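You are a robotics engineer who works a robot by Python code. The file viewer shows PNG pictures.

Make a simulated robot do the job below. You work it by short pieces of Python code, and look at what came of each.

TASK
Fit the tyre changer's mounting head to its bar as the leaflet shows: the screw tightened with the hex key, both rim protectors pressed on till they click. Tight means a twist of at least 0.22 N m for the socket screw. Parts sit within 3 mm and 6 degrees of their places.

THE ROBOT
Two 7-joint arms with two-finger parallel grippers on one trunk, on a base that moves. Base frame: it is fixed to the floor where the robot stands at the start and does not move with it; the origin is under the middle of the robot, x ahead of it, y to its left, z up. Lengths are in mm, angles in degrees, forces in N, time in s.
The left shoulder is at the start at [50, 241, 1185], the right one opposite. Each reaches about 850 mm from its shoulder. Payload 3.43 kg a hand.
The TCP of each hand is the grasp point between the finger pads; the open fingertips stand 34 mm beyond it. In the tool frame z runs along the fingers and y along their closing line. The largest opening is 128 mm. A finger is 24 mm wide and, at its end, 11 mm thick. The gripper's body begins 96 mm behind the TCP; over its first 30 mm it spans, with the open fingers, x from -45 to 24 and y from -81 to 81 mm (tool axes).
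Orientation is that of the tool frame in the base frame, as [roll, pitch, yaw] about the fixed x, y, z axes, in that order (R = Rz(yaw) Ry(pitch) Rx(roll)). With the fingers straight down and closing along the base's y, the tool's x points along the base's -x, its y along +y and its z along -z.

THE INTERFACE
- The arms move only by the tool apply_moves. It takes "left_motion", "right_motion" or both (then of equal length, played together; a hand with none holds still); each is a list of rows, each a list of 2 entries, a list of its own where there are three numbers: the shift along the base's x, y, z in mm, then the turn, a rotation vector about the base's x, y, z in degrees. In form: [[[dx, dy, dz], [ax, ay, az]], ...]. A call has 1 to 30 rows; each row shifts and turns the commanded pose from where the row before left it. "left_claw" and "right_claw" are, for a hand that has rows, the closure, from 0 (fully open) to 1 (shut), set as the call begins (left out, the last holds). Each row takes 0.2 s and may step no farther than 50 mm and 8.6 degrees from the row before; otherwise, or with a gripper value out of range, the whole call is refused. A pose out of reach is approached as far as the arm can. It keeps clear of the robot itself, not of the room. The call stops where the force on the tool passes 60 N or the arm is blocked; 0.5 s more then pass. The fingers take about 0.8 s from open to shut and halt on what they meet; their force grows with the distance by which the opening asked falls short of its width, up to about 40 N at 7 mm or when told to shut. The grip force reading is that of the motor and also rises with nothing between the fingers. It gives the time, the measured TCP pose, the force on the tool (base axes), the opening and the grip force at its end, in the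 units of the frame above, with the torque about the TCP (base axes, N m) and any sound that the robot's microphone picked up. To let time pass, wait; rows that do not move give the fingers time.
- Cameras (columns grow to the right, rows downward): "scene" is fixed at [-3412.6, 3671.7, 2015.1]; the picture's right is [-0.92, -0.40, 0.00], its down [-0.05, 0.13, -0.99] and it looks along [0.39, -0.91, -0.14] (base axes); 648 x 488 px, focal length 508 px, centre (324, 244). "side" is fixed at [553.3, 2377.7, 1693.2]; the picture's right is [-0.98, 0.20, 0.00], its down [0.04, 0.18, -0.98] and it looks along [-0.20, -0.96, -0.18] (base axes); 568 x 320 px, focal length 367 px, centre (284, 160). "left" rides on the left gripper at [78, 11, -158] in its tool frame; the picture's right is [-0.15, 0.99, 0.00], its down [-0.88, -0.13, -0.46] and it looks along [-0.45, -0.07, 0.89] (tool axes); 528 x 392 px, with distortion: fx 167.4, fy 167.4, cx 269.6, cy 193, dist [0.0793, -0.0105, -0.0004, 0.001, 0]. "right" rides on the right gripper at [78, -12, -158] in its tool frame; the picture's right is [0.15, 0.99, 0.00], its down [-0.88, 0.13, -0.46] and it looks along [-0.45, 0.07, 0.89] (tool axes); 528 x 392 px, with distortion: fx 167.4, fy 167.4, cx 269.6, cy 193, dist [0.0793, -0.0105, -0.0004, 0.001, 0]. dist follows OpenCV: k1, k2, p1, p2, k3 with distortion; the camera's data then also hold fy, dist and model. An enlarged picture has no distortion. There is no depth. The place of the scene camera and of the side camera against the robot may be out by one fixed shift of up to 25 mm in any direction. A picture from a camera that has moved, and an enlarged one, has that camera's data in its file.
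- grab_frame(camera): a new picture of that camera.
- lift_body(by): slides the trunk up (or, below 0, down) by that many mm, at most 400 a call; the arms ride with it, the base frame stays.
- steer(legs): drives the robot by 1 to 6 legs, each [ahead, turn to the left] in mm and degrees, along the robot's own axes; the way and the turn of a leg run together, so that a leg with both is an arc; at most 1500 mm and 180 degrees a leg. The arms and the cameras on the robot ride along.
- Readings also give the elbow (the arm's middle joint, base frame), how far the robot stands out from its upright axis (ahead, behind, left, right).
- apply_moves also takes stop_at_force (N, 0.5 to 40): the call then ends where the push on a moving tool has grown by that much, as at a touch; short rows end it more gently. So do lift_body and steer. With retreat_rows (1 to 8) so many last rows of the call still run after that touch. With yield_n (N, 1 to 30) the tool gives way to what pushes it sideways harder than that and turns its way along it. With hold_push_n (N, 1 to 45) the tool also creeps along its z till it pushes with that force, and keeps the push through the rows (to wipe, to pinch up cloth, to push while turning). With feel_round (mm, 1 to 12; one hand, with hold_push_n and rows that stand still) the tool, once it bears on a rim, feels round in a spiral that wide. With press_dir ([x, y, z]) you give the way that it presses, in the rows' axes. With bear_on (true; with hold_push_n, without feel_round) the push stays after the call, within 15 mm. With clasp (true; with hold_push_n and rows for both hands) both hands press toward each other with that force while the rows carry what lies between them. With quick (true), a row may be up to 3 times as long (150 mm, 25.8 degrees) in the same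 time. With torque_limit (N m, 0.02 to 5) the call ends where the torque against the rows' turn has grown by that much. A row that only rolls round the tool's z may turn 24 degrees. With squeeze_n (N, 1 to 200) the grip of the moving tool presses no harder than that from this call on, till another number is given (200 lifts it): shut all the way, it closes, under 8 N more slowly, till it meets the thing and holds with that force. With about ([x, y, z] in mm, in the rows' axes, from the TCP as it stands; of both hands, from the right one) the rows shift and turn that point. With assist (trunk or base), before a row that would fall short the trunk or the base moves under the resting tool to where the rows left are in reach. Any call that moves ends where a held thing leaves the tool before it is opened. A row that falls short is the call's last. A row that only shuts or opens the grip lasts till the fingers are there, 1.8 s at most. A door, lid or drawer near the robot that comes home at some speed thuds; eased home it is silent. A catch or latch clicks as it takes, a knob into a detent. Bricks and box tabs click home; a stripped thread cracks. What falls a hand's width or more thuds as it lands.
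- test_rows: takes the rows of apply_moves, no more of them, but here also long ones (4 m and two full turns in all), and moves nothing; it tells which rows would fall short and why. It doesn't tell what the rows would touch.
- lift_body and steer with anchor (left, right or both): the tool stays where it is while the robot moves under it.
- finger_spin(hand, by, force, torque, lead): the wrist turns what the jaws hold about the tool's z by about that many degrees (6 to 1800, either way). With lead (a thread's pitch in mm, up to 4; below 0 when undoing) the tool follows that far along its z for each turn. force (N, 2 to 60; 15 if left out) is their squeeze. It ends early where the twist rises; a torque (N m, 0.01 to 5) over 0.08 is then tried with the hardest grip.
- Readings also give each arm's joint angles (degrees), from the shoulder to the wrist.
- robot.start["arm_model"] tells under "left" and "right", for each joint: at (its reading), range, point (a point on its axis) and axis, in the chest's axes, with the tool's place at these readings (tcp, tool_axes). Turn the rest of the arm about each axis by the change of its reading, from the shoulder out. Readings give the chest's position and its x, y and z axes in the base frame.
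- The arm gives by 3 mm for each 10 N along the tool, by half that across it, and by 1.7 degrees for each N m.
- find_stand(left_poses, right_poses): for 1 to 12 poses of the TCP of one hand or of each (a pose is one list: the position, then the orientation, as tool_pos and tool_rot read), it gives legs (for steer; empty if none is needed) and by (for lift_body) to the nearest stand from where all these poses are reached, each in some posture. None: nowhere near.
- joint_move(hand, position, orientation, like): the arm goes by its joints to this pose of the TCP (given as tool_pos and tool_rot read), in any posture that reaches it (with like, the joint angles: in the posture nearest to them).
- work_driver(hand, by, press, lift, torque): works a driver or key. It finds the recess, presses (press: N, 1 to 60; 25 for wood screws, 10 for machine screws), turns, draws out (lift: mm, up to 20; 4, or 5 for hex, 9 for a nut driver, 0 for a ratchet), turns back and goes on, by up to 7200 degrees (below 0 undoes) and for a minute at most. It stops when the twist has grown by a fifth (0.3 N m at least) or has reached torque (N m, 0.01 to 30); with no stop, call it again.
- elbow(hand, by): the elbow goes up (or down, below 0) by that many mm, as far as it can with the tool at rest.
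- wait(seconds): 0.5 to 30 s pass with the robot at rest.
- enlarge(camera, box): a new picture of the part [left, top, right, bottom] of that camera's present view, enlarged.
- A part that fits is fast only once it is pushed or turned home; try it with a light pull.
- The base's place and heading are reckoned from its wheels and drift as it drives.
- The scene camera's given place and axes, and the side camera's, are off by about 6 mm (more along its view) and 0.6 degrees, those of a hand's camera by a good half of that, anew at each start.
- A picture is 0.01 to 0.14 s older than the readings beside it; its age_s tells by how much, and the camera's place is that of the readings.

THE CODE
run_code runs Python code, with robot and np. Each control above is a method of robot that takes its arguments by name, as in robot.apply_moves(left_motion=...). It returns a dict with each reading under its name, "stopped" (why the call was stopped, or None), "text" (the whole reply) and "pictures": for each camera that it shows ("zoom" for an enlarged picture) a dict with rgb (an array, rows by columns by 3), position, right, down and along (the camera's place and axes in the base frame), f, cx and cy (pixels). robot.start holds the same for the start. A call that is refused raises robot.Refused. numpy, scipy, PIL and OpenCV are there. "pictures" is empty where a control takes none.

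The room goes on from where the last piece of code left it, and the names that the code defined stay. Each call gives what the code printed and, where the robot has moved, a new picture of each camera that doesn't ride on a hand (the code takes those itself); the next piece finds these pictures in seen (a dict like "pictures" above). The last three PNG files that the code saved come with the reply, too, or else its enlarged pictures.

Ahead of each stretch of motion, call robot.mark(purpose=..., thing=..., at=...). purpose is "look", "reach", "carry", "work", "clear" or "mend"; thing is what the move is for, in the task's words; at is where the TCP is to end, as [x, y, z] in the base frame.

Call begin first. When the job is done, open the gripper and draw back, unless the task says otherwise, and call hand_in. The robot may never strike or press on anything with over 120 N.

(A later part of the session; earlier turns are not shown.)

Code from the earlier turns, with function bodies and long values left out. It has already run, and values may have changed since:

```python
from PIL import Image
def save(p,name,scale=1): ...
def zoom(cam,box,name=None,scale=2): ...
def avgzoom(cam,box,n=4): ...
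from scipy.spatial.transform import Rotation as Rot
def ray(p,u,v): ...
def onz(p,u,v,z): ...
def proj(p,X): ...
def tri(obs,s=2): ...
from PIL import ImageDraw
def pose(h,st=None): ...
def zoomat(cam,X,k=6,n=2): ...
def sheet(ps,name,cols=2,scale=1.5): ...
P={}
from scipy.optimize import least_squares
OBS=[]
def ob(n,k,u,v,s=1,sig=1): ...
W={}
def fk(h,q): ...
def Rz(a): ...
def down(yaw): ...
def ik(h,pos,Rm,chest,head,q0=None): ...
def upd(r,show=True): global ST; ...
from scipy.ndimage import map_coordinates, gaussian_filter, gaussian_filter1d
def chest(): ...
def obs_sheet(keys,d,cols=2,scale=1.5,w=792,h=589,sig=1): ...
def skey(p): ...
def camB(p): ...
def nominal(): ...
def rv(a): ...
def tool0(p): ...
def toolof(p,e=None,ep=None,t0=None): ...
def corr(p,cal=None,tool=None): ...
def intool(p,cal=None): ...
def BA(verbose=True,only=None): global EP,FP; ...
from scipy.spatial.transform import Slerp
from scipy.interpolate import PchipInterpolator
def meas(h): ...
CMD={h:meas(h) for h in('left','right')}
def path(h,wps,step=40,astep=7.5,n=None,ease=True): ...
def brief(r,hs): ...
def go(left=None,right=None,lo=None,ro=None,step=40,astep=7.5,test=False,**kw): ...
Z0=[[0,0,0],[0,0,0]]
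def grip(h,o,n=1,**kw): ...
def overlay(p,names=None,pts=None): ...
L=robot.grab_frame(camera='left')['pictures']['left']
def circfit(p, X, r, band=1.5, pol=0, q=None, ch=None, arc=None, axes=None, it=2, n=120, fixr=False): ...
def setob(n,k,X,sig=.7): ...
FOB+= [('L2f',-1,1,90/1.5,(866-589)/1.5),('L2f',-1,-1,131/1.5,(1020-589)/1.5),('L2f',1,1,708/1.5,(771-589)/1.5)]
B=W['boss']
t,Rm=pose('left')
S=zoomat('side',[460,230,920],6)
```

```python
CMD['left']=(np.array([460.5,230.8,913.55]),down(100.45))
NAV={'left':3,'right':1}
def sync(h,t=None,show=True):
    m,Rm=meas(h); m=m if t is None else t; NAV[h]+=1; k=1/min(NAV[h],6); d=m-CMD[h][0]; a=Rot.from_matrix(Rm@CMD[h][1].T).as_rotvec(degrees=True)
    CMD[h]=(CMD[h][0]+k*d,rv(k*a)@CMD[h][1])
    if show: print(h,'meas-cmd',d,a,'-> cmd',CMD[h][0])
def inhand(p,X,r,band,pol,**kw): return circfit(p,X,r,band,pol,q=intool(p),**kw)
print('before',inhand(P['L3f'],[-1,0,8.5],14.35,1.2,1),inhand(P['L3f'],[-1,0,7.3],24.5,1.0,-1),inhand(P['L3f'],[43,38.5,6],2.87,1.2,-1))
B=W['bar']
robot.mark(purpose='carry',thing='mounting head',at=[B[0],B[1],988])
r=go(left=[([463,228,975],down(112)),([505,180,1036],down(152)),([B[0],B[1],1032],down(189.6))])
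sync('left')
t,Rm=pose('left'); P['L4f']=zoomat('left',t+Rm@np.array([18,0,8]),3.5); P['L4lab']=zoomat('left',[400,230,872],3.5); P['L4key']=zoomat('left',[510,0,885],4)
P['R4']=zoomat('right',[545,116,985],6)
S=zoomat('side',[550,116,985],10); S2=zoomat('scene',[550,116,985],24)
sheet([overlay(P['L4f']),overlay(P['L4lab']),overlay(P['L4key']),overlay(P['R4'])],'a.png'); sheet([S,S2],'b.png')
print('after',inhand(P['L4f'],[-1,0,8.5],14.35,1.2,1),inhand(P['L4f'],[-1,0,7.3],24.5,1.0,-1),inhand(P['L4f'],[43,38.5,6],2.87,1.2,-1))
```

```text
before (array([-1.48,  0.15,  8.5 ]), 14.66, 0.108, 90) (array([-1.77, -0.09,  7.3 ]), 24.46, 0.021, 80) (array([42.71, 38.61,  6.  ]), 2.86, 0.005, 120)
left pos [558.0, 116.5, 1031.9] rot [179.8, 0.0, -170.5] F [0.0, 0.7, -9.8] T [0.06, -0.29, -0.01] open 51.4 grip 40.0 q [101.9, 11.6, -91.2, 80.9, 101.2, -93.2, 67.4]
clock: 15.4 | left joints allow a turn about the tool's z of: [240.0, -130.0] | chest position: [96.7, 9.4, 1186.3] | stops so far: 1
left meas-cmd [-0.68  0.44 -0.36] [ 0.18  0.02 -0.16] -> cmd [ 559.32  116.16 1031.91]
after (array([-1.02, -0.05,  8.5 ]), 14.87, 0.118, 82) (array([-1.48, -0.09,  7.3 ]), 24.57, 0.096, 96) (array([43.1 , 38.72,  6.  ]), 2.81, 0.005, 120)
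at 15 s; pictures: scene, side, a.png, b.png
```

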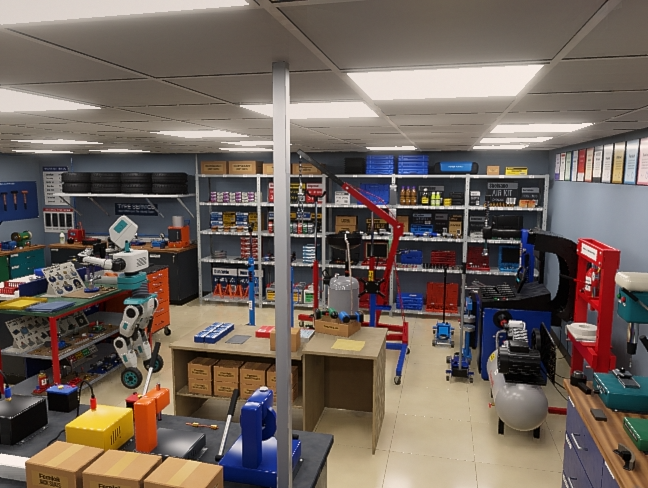

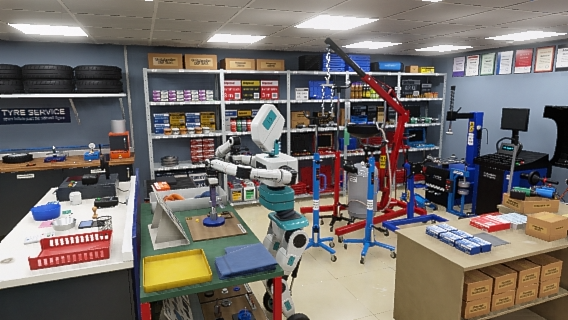

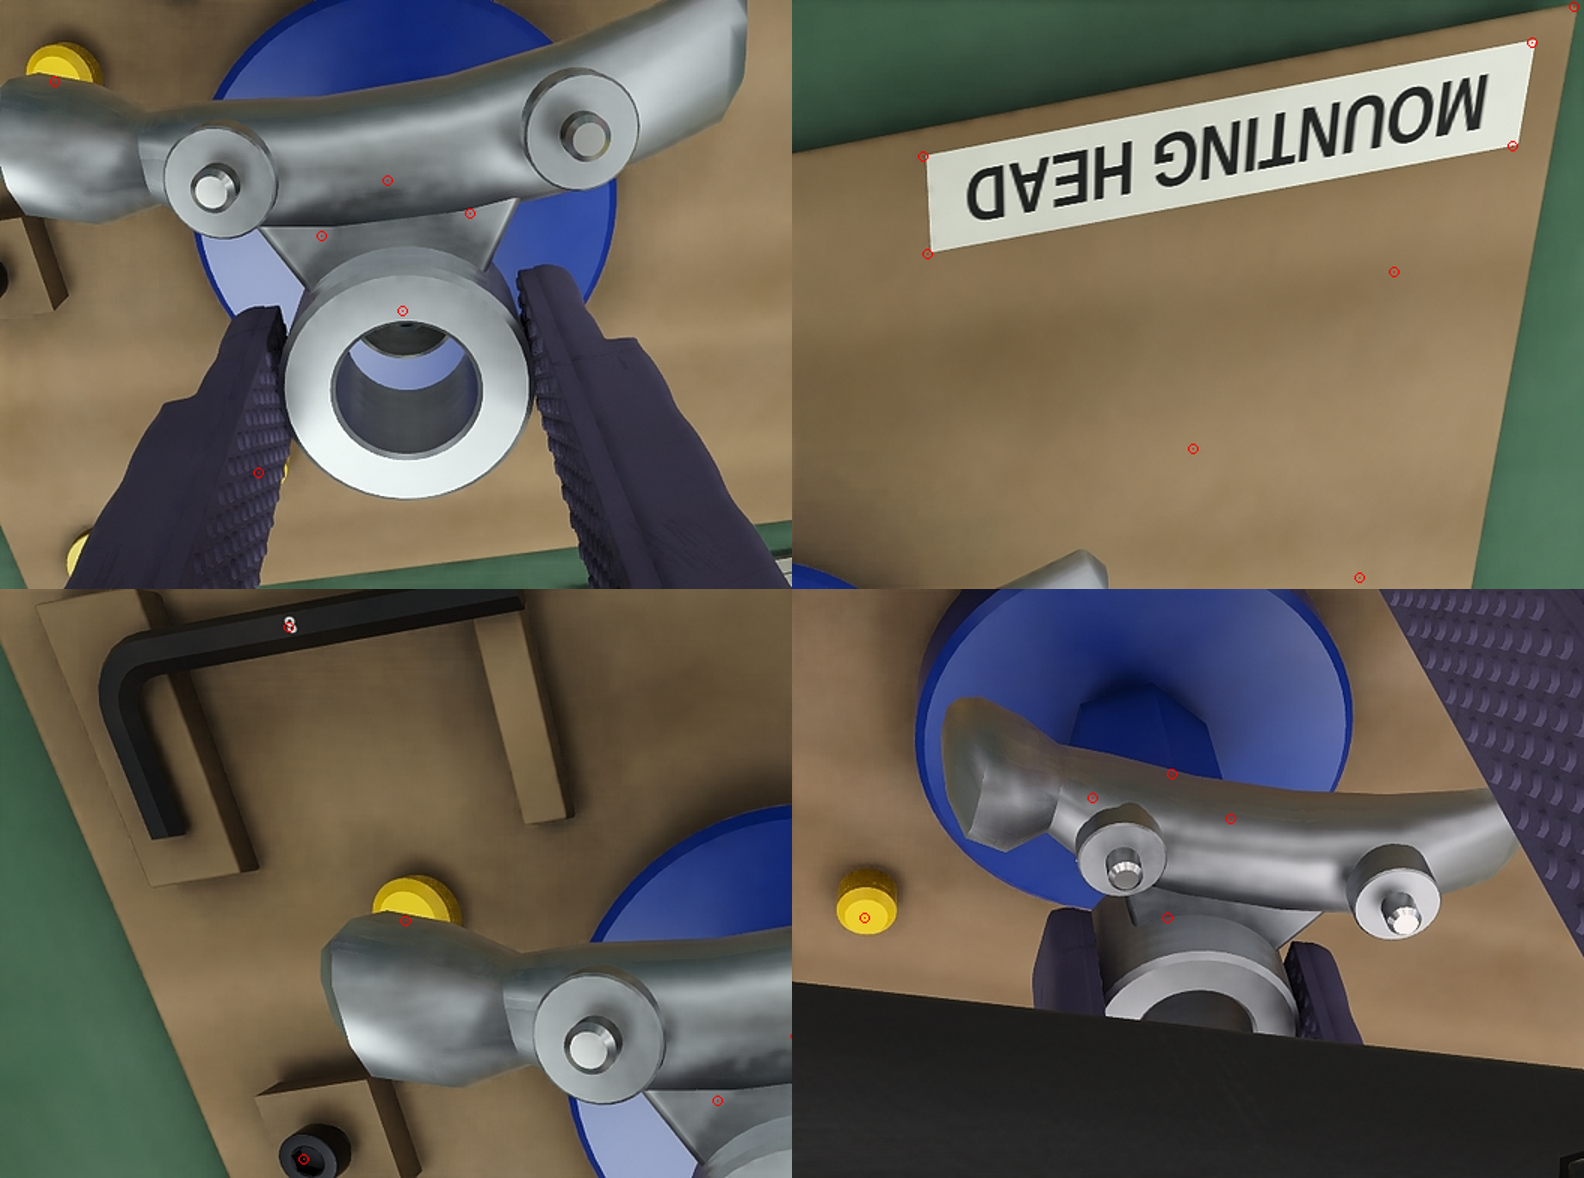

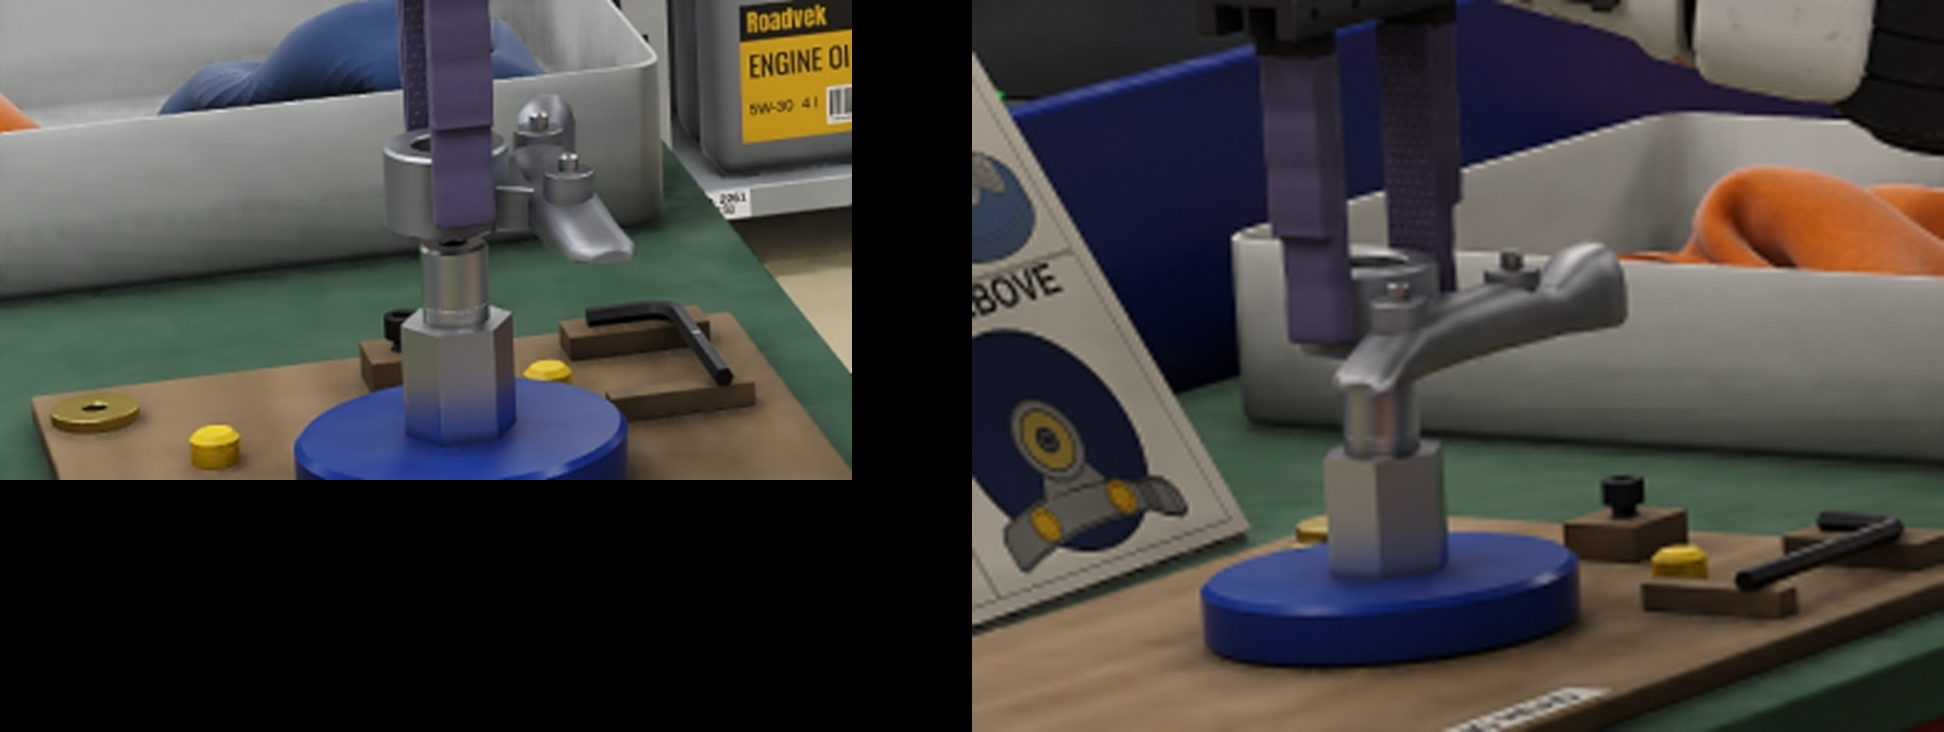

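```python
obs_sheet(('L4f','L4lab','L4key','R4'),{'lab1':[(926,156.5)],'lab2':[(930.5,253)],'lab3':[(1517,145.5)],'lab4':[(1536,41.5)],'k8':[(290.5,625.5)],'screw':[(305,1159)]})
BA(only=('bar','k8','screw','lab2','hx3'))
t,Rm=toolof(P['L4f']); print('tool',t,Rot.from_matrix(Rm).as_euler('xyz',degrees=True))
P['L4g']=zoomat('left',t+Rm@np.array([0,0,25]),6,4)
p=P['L4g']
print('top outer',inhand(p,[-1.5,0,7.3],24.5,.7,-1),'top inner',inhand(p,[-1.5,0,7.3],15.7,.7,1))
print('bottom bore',inhand(p,[-1.5,0,41],14.35,1.2,-1,arc=(130,230),fixr=True,ch=[0,0,1]))
print('spigot (tool)',inhand(p,Rm.T@(W['bar']-t),12.6,.8,1,arc=(130,230),fixr=True), Rm.T@(W['bar']-t))
print('base',[circfit(P[k],[559.5,116,zz],67.5,1.5,-1,arc=a) for zz in (891,893,895) for k,a in(('L0bar',(60,300)),('R1bar',(240,330)),('L4f',(130,280)))])
s1=tri([(corr(P['L4f']),212,190),(corr(P['R4']),1126-792,876-589)],1.5); s2=tri([(corr(P['L4f']),587,138),(corr(P['R4']),1405-792,922.5-589)],1.5)
print(s1,s2,Rm.T@(s1[0]-t),Rm.T@(s2[0]-t))
for k in('L3f','L4f'): print(k,inhand(P[k],[43,38.6,13.5],10.05,.8,-1),inhand(P[k],[43,-28.6,13.5],10.05,.8,0))
print('before bottom',inhand(P['L3f'],[-1.5,0,41],14.35,1.2,1,arc=(130,230),fixr=True))
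save(p,'a.png',2)
```

```text
big boss z2 [-0.02  2.27]
  big lab3 zc [-2.15 -1.31]
left [ 0.25 -1.24  4.98  0.08 -0.01  0.21] [0.38 0.58 1.28 0.11 0.09 0.08]
right [-1.2  -0.85  0.65  0.    0.15  0.15] [0.48 0.69 1.27 0.14 0.11 0.08]
FP [11.67  0.58 33.71] EP [-0.77 -0.3  -0.18] cost 35.9 nobs 79
bar [559.41 116.12 979.69] [0.5  0.39 1.37]
hx3 [535.49 112.2  945.84] [0.5  0.4  1.42]
k8 [452.72  -9.14 891.31] [0.51 0.49 1.41]
lab2 [415.53 163.42 871.19] [0.44 0.38 1.39]
screw [581.31 -26.83 903.85] [0.65 0.59 1.53]
tool [ 558.91  116.35 1031.65] [ 179.83    0.01 -170.52]
top outer (array([-1.45, -0.08,  7.3 ]), 24.53, 0.098, 93) top inner (array([-1.27, -0.04,  7.3 ]), 15.4, 0.07, 120)
bottom bore (array([-2.48, -0.06, 41.  ]), 14.35, 0.005, 120)
spigot (tool) (array([-0.48, -1.05, 51.96]), 12.6, 0.088, 58) [-0.44 -0.46 51.96]
base [(array([562.76, 114.69, 891.  ]), 67.91, 0.027, 119), (array([557.13, 126.58, 891.  ]), 77.54, 0.178, 40), (array([560.67, 116.52, 891.  ]), 68.58, 0.026, 38), (array([561.54, 115.21, 893.  ]), 67.58, 0.029, 119), (array([561.3 , 117.43, 893.  ]), 67.4, 0.034, 101), (array([559.89, 116.05, 893.  ]), 67.64, 0.044, 37), (array([560.31, 115.73, 895.  ]), 67.25, 0.038, 119), (array([560.15, 116.69, 895.  ]), 67.08, 0.039, 101), (array([559.48, 116.24, 895.  ]), 67.39, 0.031, 37)]
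(array([ 520.14,   80.91, 1023.14]), [0.2, 0.2]) (array([ 510.02,  147.52, 1023.82]), [0.1, 0.1]) [ 44.08 -28.6    8.42] [43.09 38.77  7.94]
L3f (array([42.54, 38.66, 13.5 ]), 10.07, 0.035, 119) (array([ 43.07, -29.  ,  13.5 ]), 10.5, 0.055, 84)
L4f (array([42.72, 38.8 , 13.5 ]), 10.0, 0.039, 119) (array([ 43.48, -28.19,  13.5 ]), 10.23, 0.08, 95)
before bottom (array([-1.89, -0.03, 41.  ]), 14.35, 0.039, 120)
at 15 s; pictures: a.png
```

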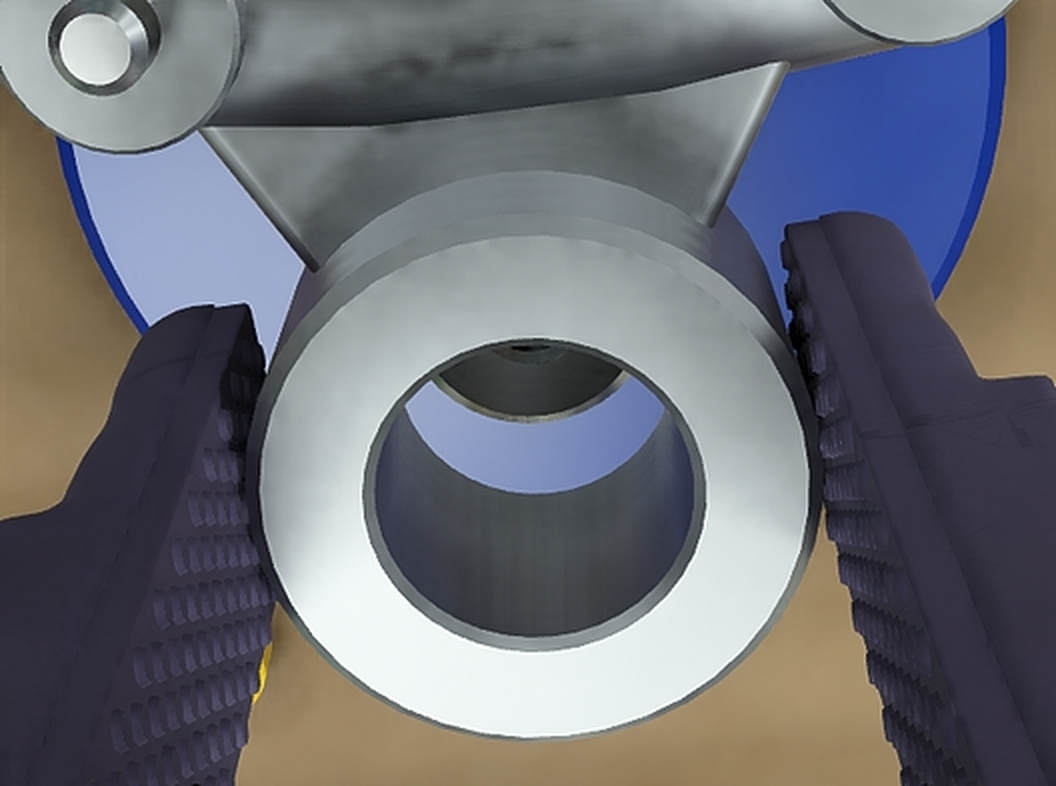

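```python
sync('left',toolof(P['L4f'])[0])
def align(Rm,ax_tool,target=(0,0,-1)):
    a=Rm@np.array(ax_tool,float); a/=np.linalg.norm(a); b=np.array(target,float); b/=np.linalg.norm(b)
    c=np.cross(a,b); s=np.linalg.norm(c)
    return Rot.from_rotvec(c/max(s,1e-9)*np.arctan2(s,a@b)).as_matrix()@Rm
Rg=align(down(189.7),[-0.029,0,1]); bot=np.array([-2.4,-0.06,42.3]); B=W['bar']
def at(z): return np.array([B[0],B[1],z])-Rg@bot
print(at(983),at(945))
r=go(left=[(at(983.5),Rg),(at(975),Rg),(at(944.5),Rg)],step=5,astep=1.5,stop_at_force=12)
S=zoomat('side',[550,116,965],10); S2=zoomat('scene',[550,116,965],24); t,Rm=pose('left'); P['L5f']=zoomat('left',t+Rm@np.array([18,0,8]),3.5)
sheet([S,S2,overlay(P['L5f'],['bar'])],'b.png')
```

```text
left meas-cmd [-0.41  0.19 -0.27] [ 0.13  0.01 -0.08] -> cmd [ 559.24  116.2  1031.86]
[ 558.24  115.98 1025.35] [558.24 115.98 987.35]
left pos [556.7, 114.5, 988.8] rot [179.8, -1.5, -170.5] F [-0.7, -0.1, -6.1] T [0.07, -0.19, -0.05] open 51.4 grip 40.3 q [98.6, 11.5, -94.4, 81.1, 100.1, -89.5, 67.1]
clock: 17.8 | left joints allow a turn about the tool's z of: [240.0, -130.0] | chest position: [96.1, 9.8, 1184.7] | stops so far: 1
at 18 s; pictures: scene, side, b.png
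```

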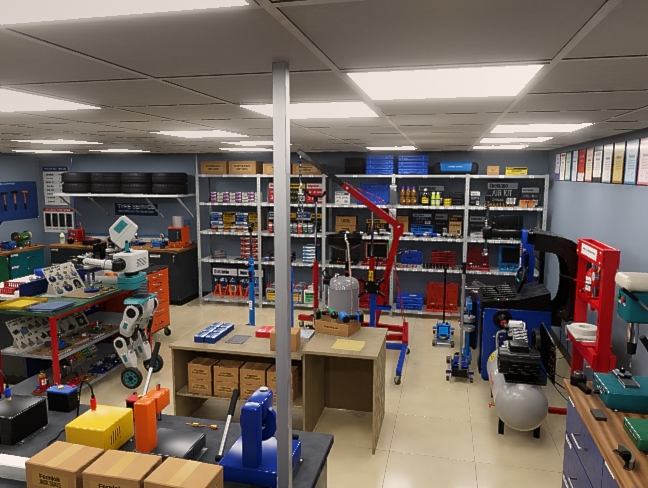

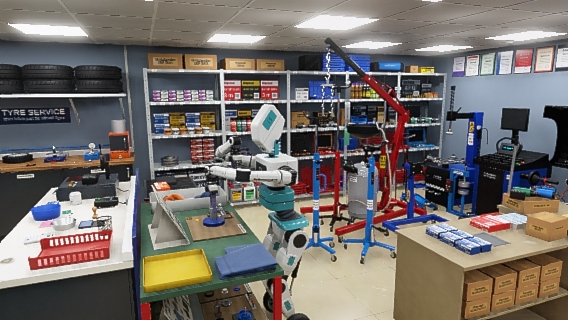

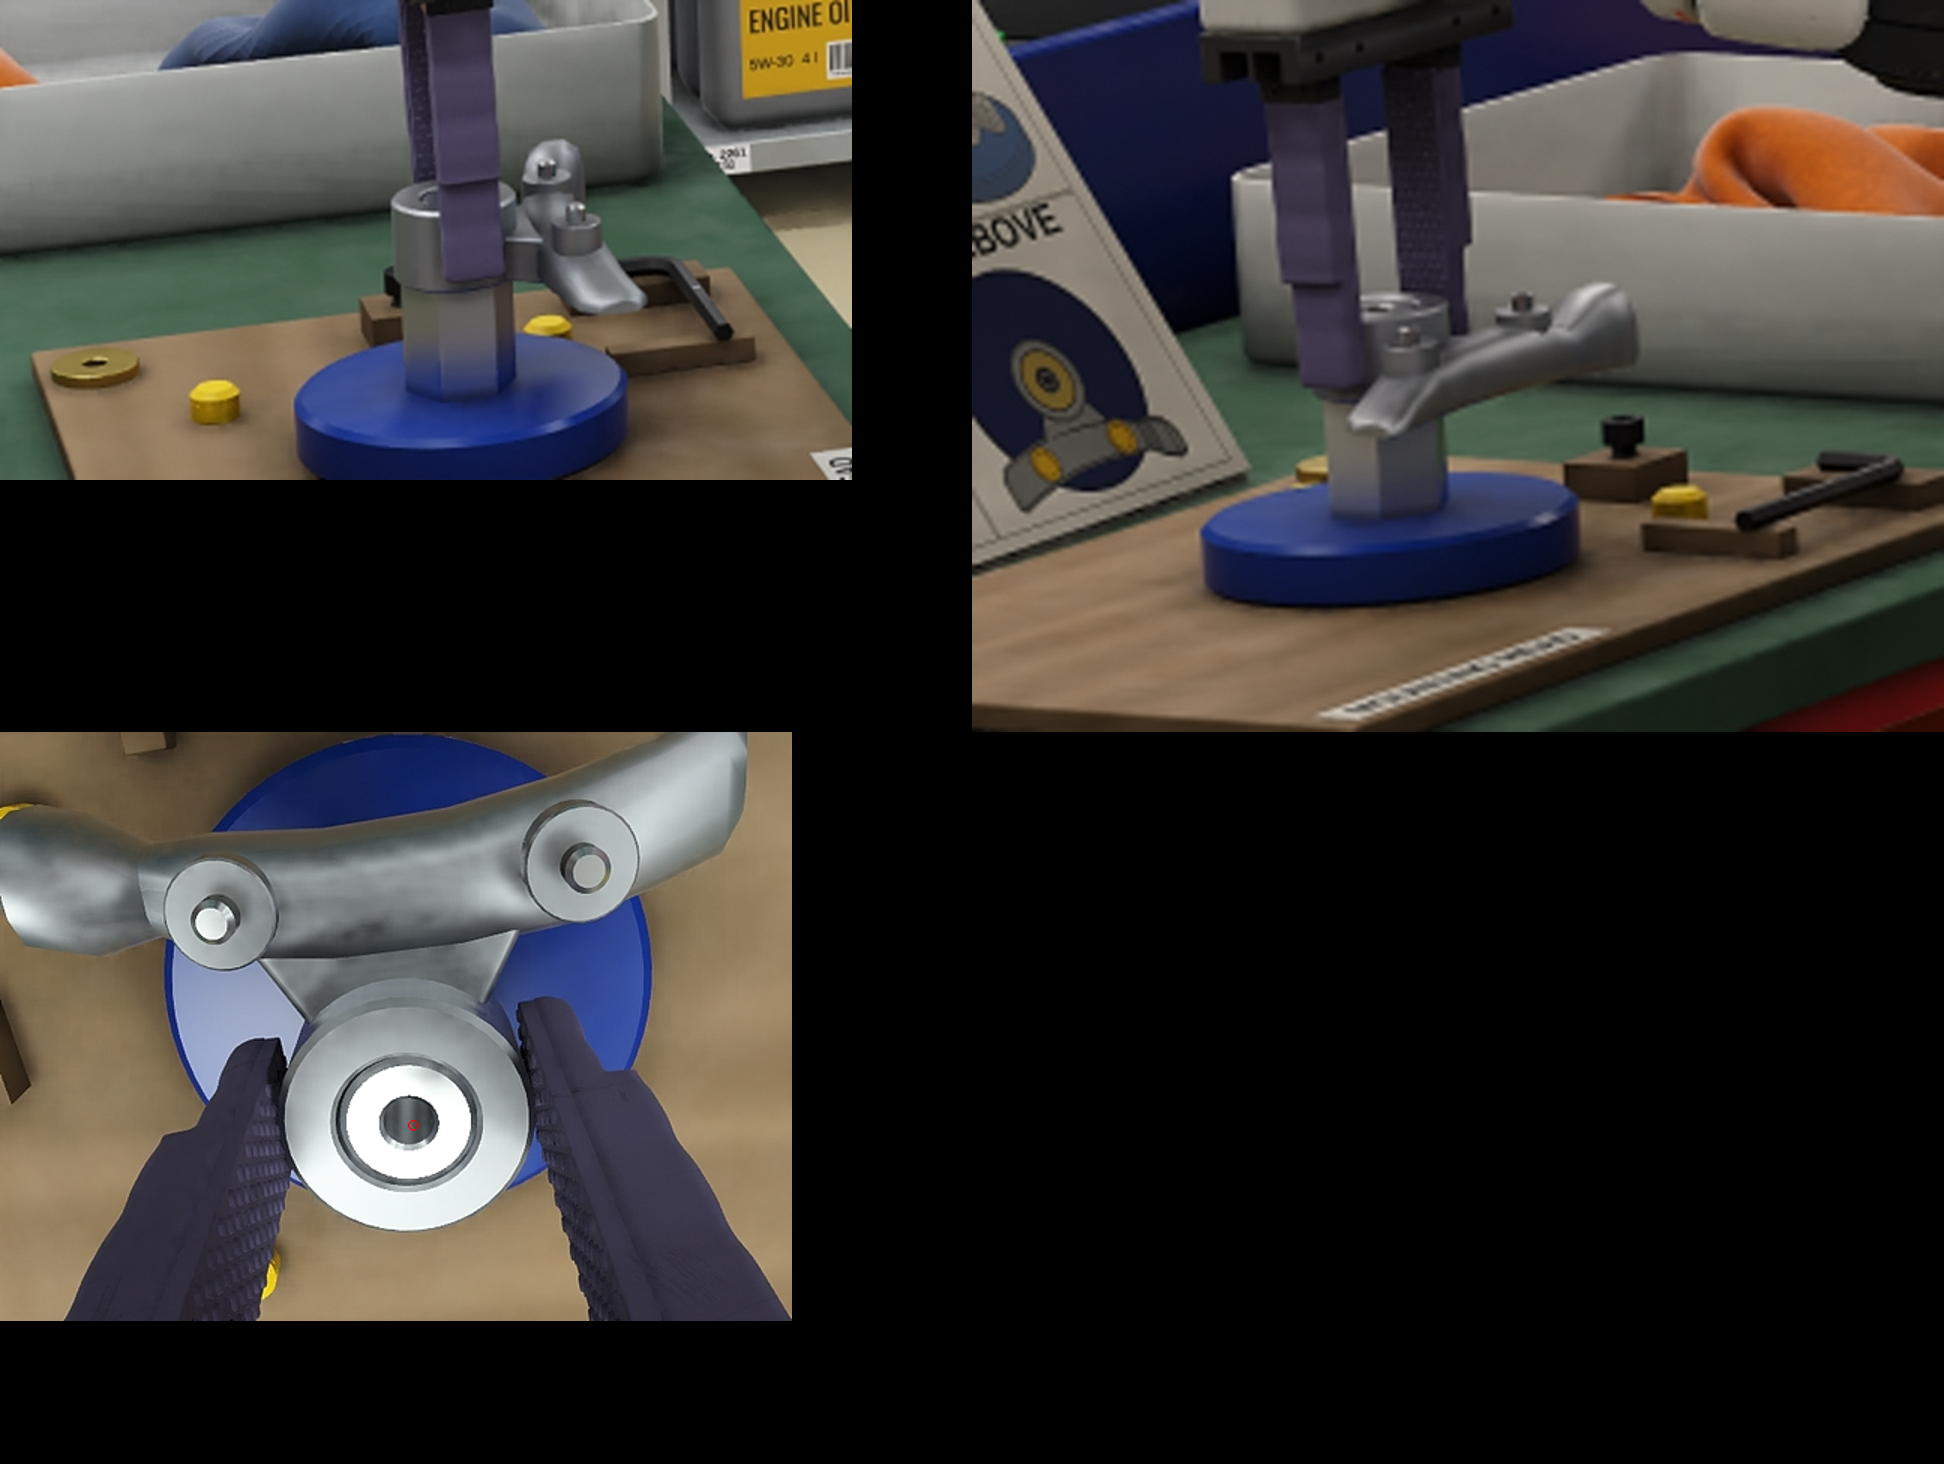

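```python
r=go(left=[(CMD['left'][0]-[0,0,3.5],None)],step=3)
robot.mark(purpose='clear',thing='mounting head',at=[520,330,1075])
r=grip('left',72)
r=go(left=[(CMD['left'][0]+[0,0,55],None)],step=30)
robot.mark(purpose='reach',thing='washer',at=[716,-8,907])
r=go(left=[([545,170,1070],down(189.7)),([520,330,1075],down(189.7))],right=[([560,-20,1080],down(189.7)),([716,-9,955],down(189.7))],lo=36,ro=62)
sync('left');sync('right')
t,Rm=pose('right'); P['R6f']=zoomat('right',t+Rm@np.array([0,0,55]),6); P['R6a']=zoomat('right',[600,30,890],3); P['R6b']=zoomat('right',[540,116,980],4)
P['L6']=zoomat('left',[540,116,980],6); P['L6lab']=zoomat('left',[400,230,872],3.5)
sheet([overlay(P[k]) for k in('R6f','R6a','R6b','L6','L6lab')],'a.png')
```

```text
left pos [556.8, 114.7, 988.7] rot [179.9, -1.8, -170.6] F [0.7, -0.3, 3.6] T [0.18, -0.11, -0.03] open 51.4 grip 40.2 q [98.4, 11.4, -94.3, 80.6, 100.2, -89.6, 66.7]
clock: 18.6 | left joints allow a turn about the tool's z of: [240.0, -130.0] | chest position: [94.3, 8.2, 1183.6] | stops so far: 1
left pos [557.2, 114.8, 988.8] rot [179.9, -1.8, -170.6] F [-0.2, -0.8, 0.1] T [-0.01, -0.02, -0.02] open 71.6 grip 0.0 q [98.3, 11.5, -94.1, 80.6, 100.1, -89.7, 66.7]
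clock: 20.8 | left joints allow a turn about the tool's z of: [240.0, -130.0] | chest position: [94.8, 8.3, 1183.4] | stops so far: 1
left pos [556.6, 114.9, 1037.0] rot [179.9, -1.8, -170.7] F [-0.3, -0.5, 0.1] T [0.02, 0.0, -0.01] open 71.6 grip 0.1 q [102.2, 10.9, -90.6, 78.6, 103.0, -94.7, 66.1]
clock: 22.0 | left joints allow a turn about the tool's z of: [240.0, -110.0] | chest position: [94.7, 8.3, 1183.4] | stops so far: 1
left pos [519.9, 329.5, 1074.6] rot [179.9, -0.2, -170.7] F [0.4, 0.0, 0.4] T [-0.02, 0.0, 0.02] open 35.5 grip 0.1 q [106.5, 43.9, -90.2, 93.1, 102.7, -100.7, 48.3]
right pos [713.6, -9.3, 951.9] rot [179.9, 0.0, -170.2] F [0.2, 0.5, 0.2] T [-0.01, 0.04, -0.01] open 62.0 grip 0.0 q [91.0, 16.6, -90.9, 54.1, -88.8, 90.0, -140.8]
clock: 24.9 | left joints allow a turn about the tool's z of: [220.0, -120.0] | right joints allow a turn about the tool's z of: [310.0, -30.0] | chest position: [94.9, 9.7, 1184.6] | stops so far: 1
left meas-cmd [ 0.47 -0.61 -0.08] [ 0.04  0.16 -0.34] -> cmd [ 520.08  329.9  1074.99]
right meas-cmd [-1.72 -0.66 -3.04] [0.05 0.02 0.02] -> cmd [715.14  -9.33 953.48]
at 25 s; pictures: scene, side, a.png
```

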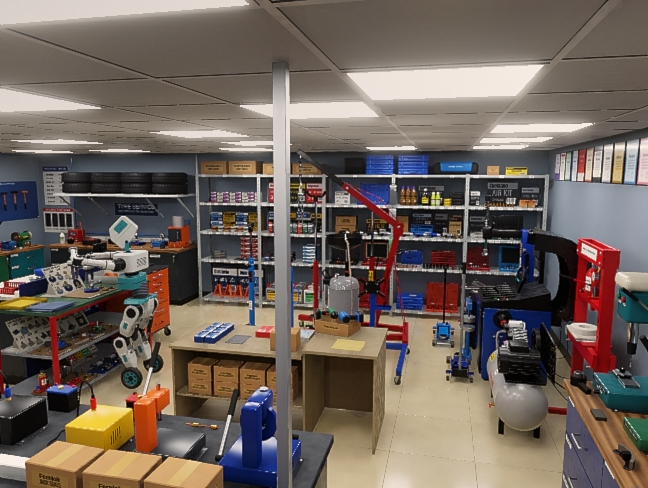

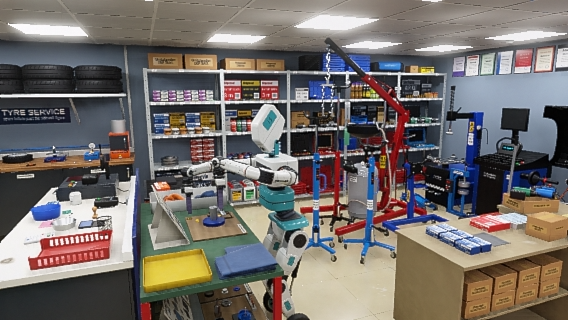

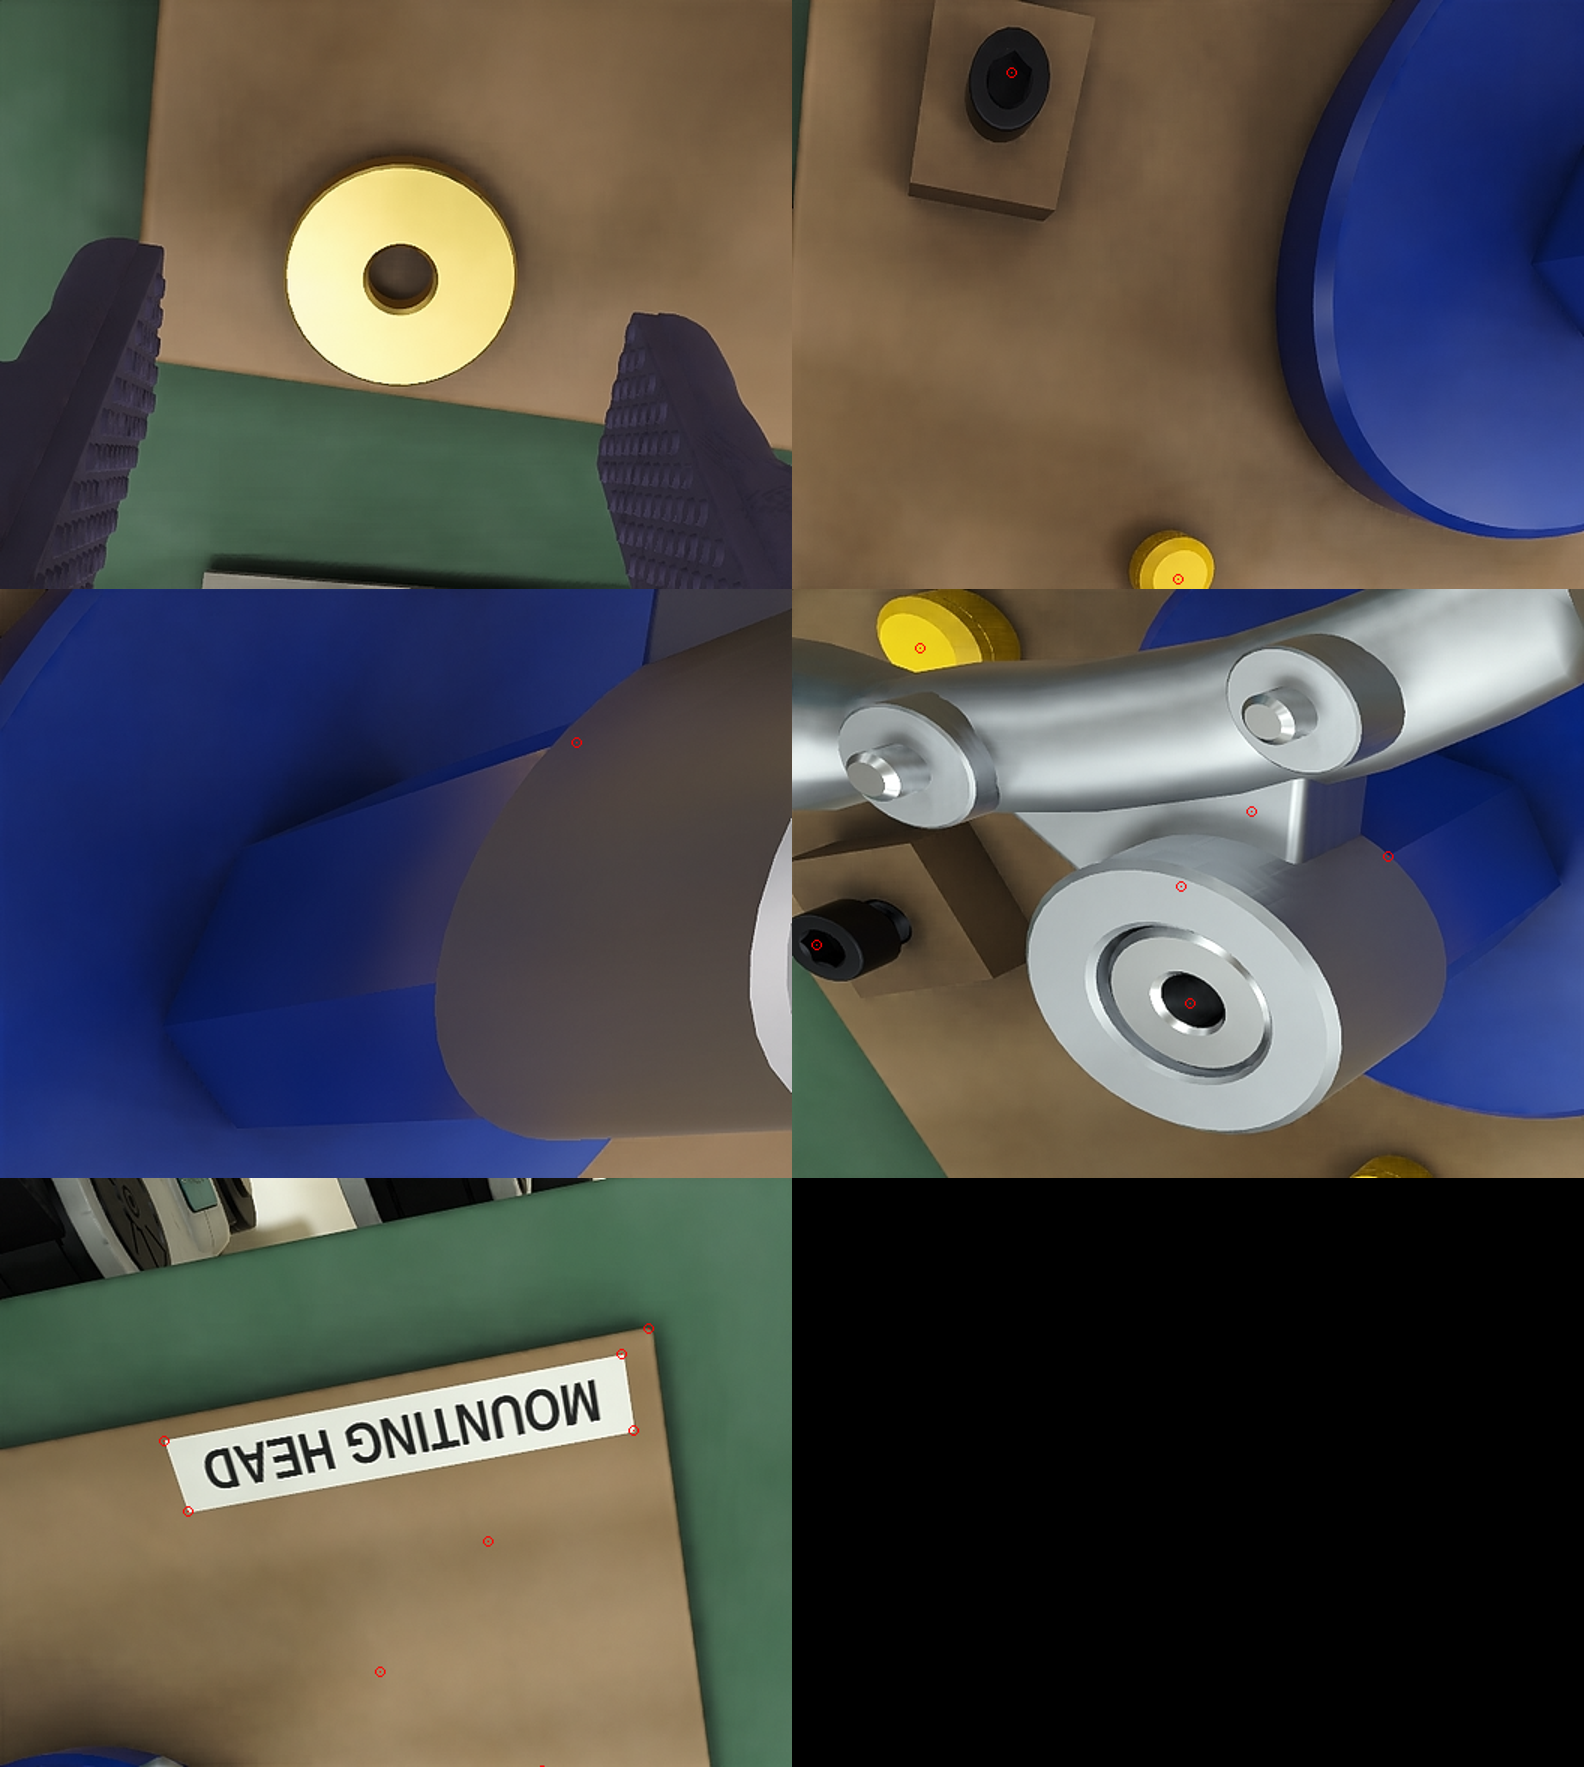

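```python
P['R6c']=zoomat('right',W['protA'],6); P['R6d']=zoomat('right',W['screw'],6)
obs_sheet(('R6f','R6a','R6b','L6','L6lab'),{'lab1':[(165,1440.5)],'lab2':[(189,1512)],'lab3':[(634,1431)],'lab4':[(623,1354)],'screw':[(1009.5,78)],
 'st1':[(865.5,776.5)],'st2':[(1262,720.5)],'washer':[(400.5,279.5)],'hb2':[(167,1026)],'hb3':[(248,845)],'hb4':[(1511,781)],'blk':[(1055,211),(1095,17)][:1]})
OBS[:]=[o for o in OBS if o[0] not in('hb2','hb3','hb4','blk')]
ob('st1','L5f',211.5,921.5-732,1.5); ob('st2','L5f',587.5,869.5-732,1.5); ob('washer','R1bar',105,1584-1178,1.5,2)
FOB+=[('R6f',-1,1,163/1.5,247/1.5),('R6f',1,1,633/1.5,313.5/1.5),('R6f',1,-1,598/1.5,468/1.5)]
BA(False)
for k in('L0bar','R1bar','L5f','L6'):
    a=circfit(P[k],W['bar'],12.6,1.0 if k=='L5f' else .6,-1); print(k,a); setob('bar',k,a[0])
for k in('R1bar','R6f','L0prot'):
    a=circfit(P[k],W['washer'],18.5,1.5,-1,arc=None if k=='R6f' else (110,270)); print(k,a); setob('washer',k,a[0],.7 if k=='R6f' else 1.5)
for k in('L0bar','R1bar','R6c'):
    a=circfit(P[k],W['protA'],7,1.2,-1); print(k,a); setob('protA',k,a[0])
for k in('R0key','R1key','L1key'):
    a=circfit(P[k],W['protB'],7,1.2,-1); print(k,a); setob('protB',k,a[0])
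BA(only=('bar','washer','protA','protB','screw','st1','st2','lab2','k8'))
print(toolof(P['R6f'])[0],CMD['right'][0])
d=W['st2']-W['st1']; print('head yaw',np.degrees(np.arctan2(d[1],d[0]))+90); d=W['hx4']-W['hx2']; print('hex yaw',np.degrees(np.arctan2(d[1],d[0]))+90)
sheet([overlay(P[k]) for k in('R6f','R6c','R6d')]+[zoomat('side',W['washer']+[0,0,25],12)],'a.png')
```

```text
L0bar (array([559.23, 116.07, 979.69]), 12.61, 0.033, 106)
R1bar (array([559.41, 116.14, 979.69]), 12.53, 0.03, 89)
L5f (array([559.32, 115.06, 979.69]), 12.61, 0.03, 120)
L6 (array([559.51, 115.46, 979.69]), 12.54, 0.017, 96)
R1bar (array([716.3 ,  -6.43, 876.48]), 18.56, 0.084, 115)
R6f (array([716.33,  -6.41, 876.48]), 18.51, 0.035, 117)
L0prot (array([716.88,  -5.78, 876.48]), 18.57, 0.083, 103)
L0bar (array([664.68,  60.72, 883.89]), 7.53, 0.05, 98)
R1bar (array([664.23,  61.06, 883.89]), 7.54, 0.051, 85)
R6c (array([662.75,  61.32, 883.89]), 7.53, 0.007, 120)
R0key (array([520.52,   5.83, 884.28]), 7.54, 0.04, 91)
R1key (array([519.84,   5.31, 884.28]), 7.52, 0.037, 120)
L1key (array([519.87,   4.81, 884.28]), 7.53, 0.037, 91)
  big boss z2 [-0.08  2.32]
left [ 0.24 -1.16  4.96  0.15 -0.    0.23] [0.34 0.55 1.16 0.09 0.08 0.07]
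right [-0.99 -0.6   0.31  0.09  0.15  0.16] [0.4  0.6  1.18 0.11 0.1  0.07]
FP [11.69  0.65 33.7 ] EP [-0.93 -0.28 -0.22] cost 39.9 nobs 94
bar [559.13 115.89 979.62] [0.38 0.28 1.24]
k8 [452.41  -9.43 890.73] [0.42 0.37 1.28]
lab2 [415.17 163.4  870.92] [0.38 0.32 1.27]
protA [663.03  60.87 884.77] [0.48 0.38 1.34]
protB [519.45   5.21 884.61] [0.44 0.36 1.28]
screw [581.43 -27.19 902.98] [0.45 0.36 1.29]
st1 [518.53  79.53 981.58] [0.41 0.45 1.32]
st2 [508.45 146.42 982.05] [0.38 0.33 1.26]
washer [717.11  -6.41 875.1 ] [0.67 0.42 1.64]
[714.32  -9.73 952.19] [715.14  -9.33 953.48]
head yaw 188.5712400865326
hex yaw 188.9266215477611
at 25 s; pictures: a.png
```

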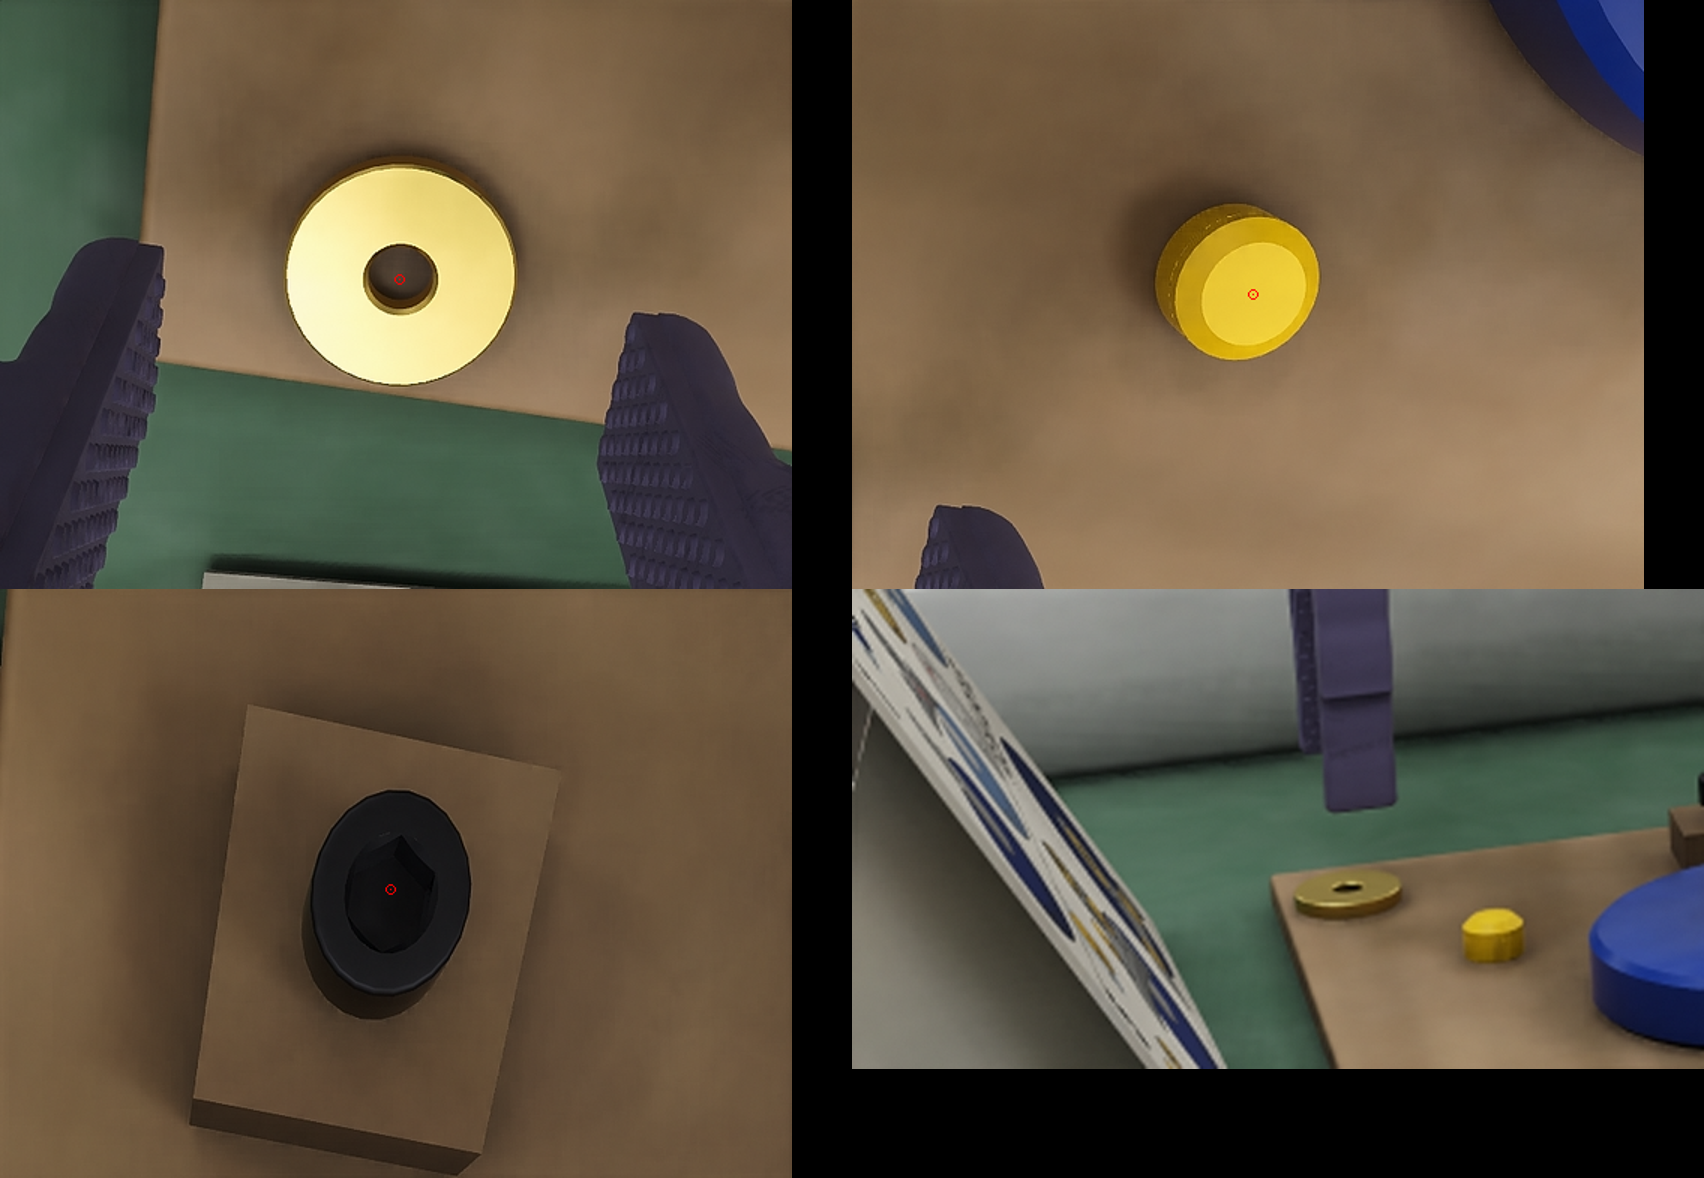

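```python
CMD['right']=(np.array([714.4,-9.7,952.3]),CMD['right'][1]); NAV['right']=1
robot.mark(purpose='reach',thing='washer',at=[716.8,-6.4,905.7])
r=go(right=[([716.8,-6.4,915],None),([716.8,-6.4,905.7],None)],ro=52,step=12)
sync('right')
t,Rm=pose('right'); P['R7f']=zoomat('right',t+Rm@np.array([0,0,30]),6); P['R7c']=zoomat('right',W['protA'],6)
sheet([overlay(P[k]) for k in('R7f','R7c')]+[zoomat('side',W['washer']+[0,0,25],12)],'a.png')
print(circfit(P['R7f'],W['washer'],18.5,1.5,-1),circfit(P['R7c'],W['protA'],7.5,1.5,-1))
```

```text
right pos [716.3, -4.9, 908.2] rot [179.9, 0.0, -170.2] F [-0.2, -0.8, 0.0] T [-0.01, 0.03, -0.01] open 51.8 grip 0.0 q [86.8, 15.0, -92.2, 51.4, -90.5, 85.7, -141.7]
clock: 26.6 | right joints allow a turn about the tool's z of: [310.0, -30.0] | chest position: [95.0, 9.7, 1184.6] | stops so far: 1
right meas-cmd [0.24 1.62 2.69] [0.1  0.01 0.1 ] -> cmd [716.92  -5.59 907.04]
(array([717.47,  -5.74, 875.1 ]), 19.01, 0.104, 90) (array([663.19,  61.98, 884.77]), 7.56, 0.001, 120)
at 27 s; pictures: scene, side, a.png
```

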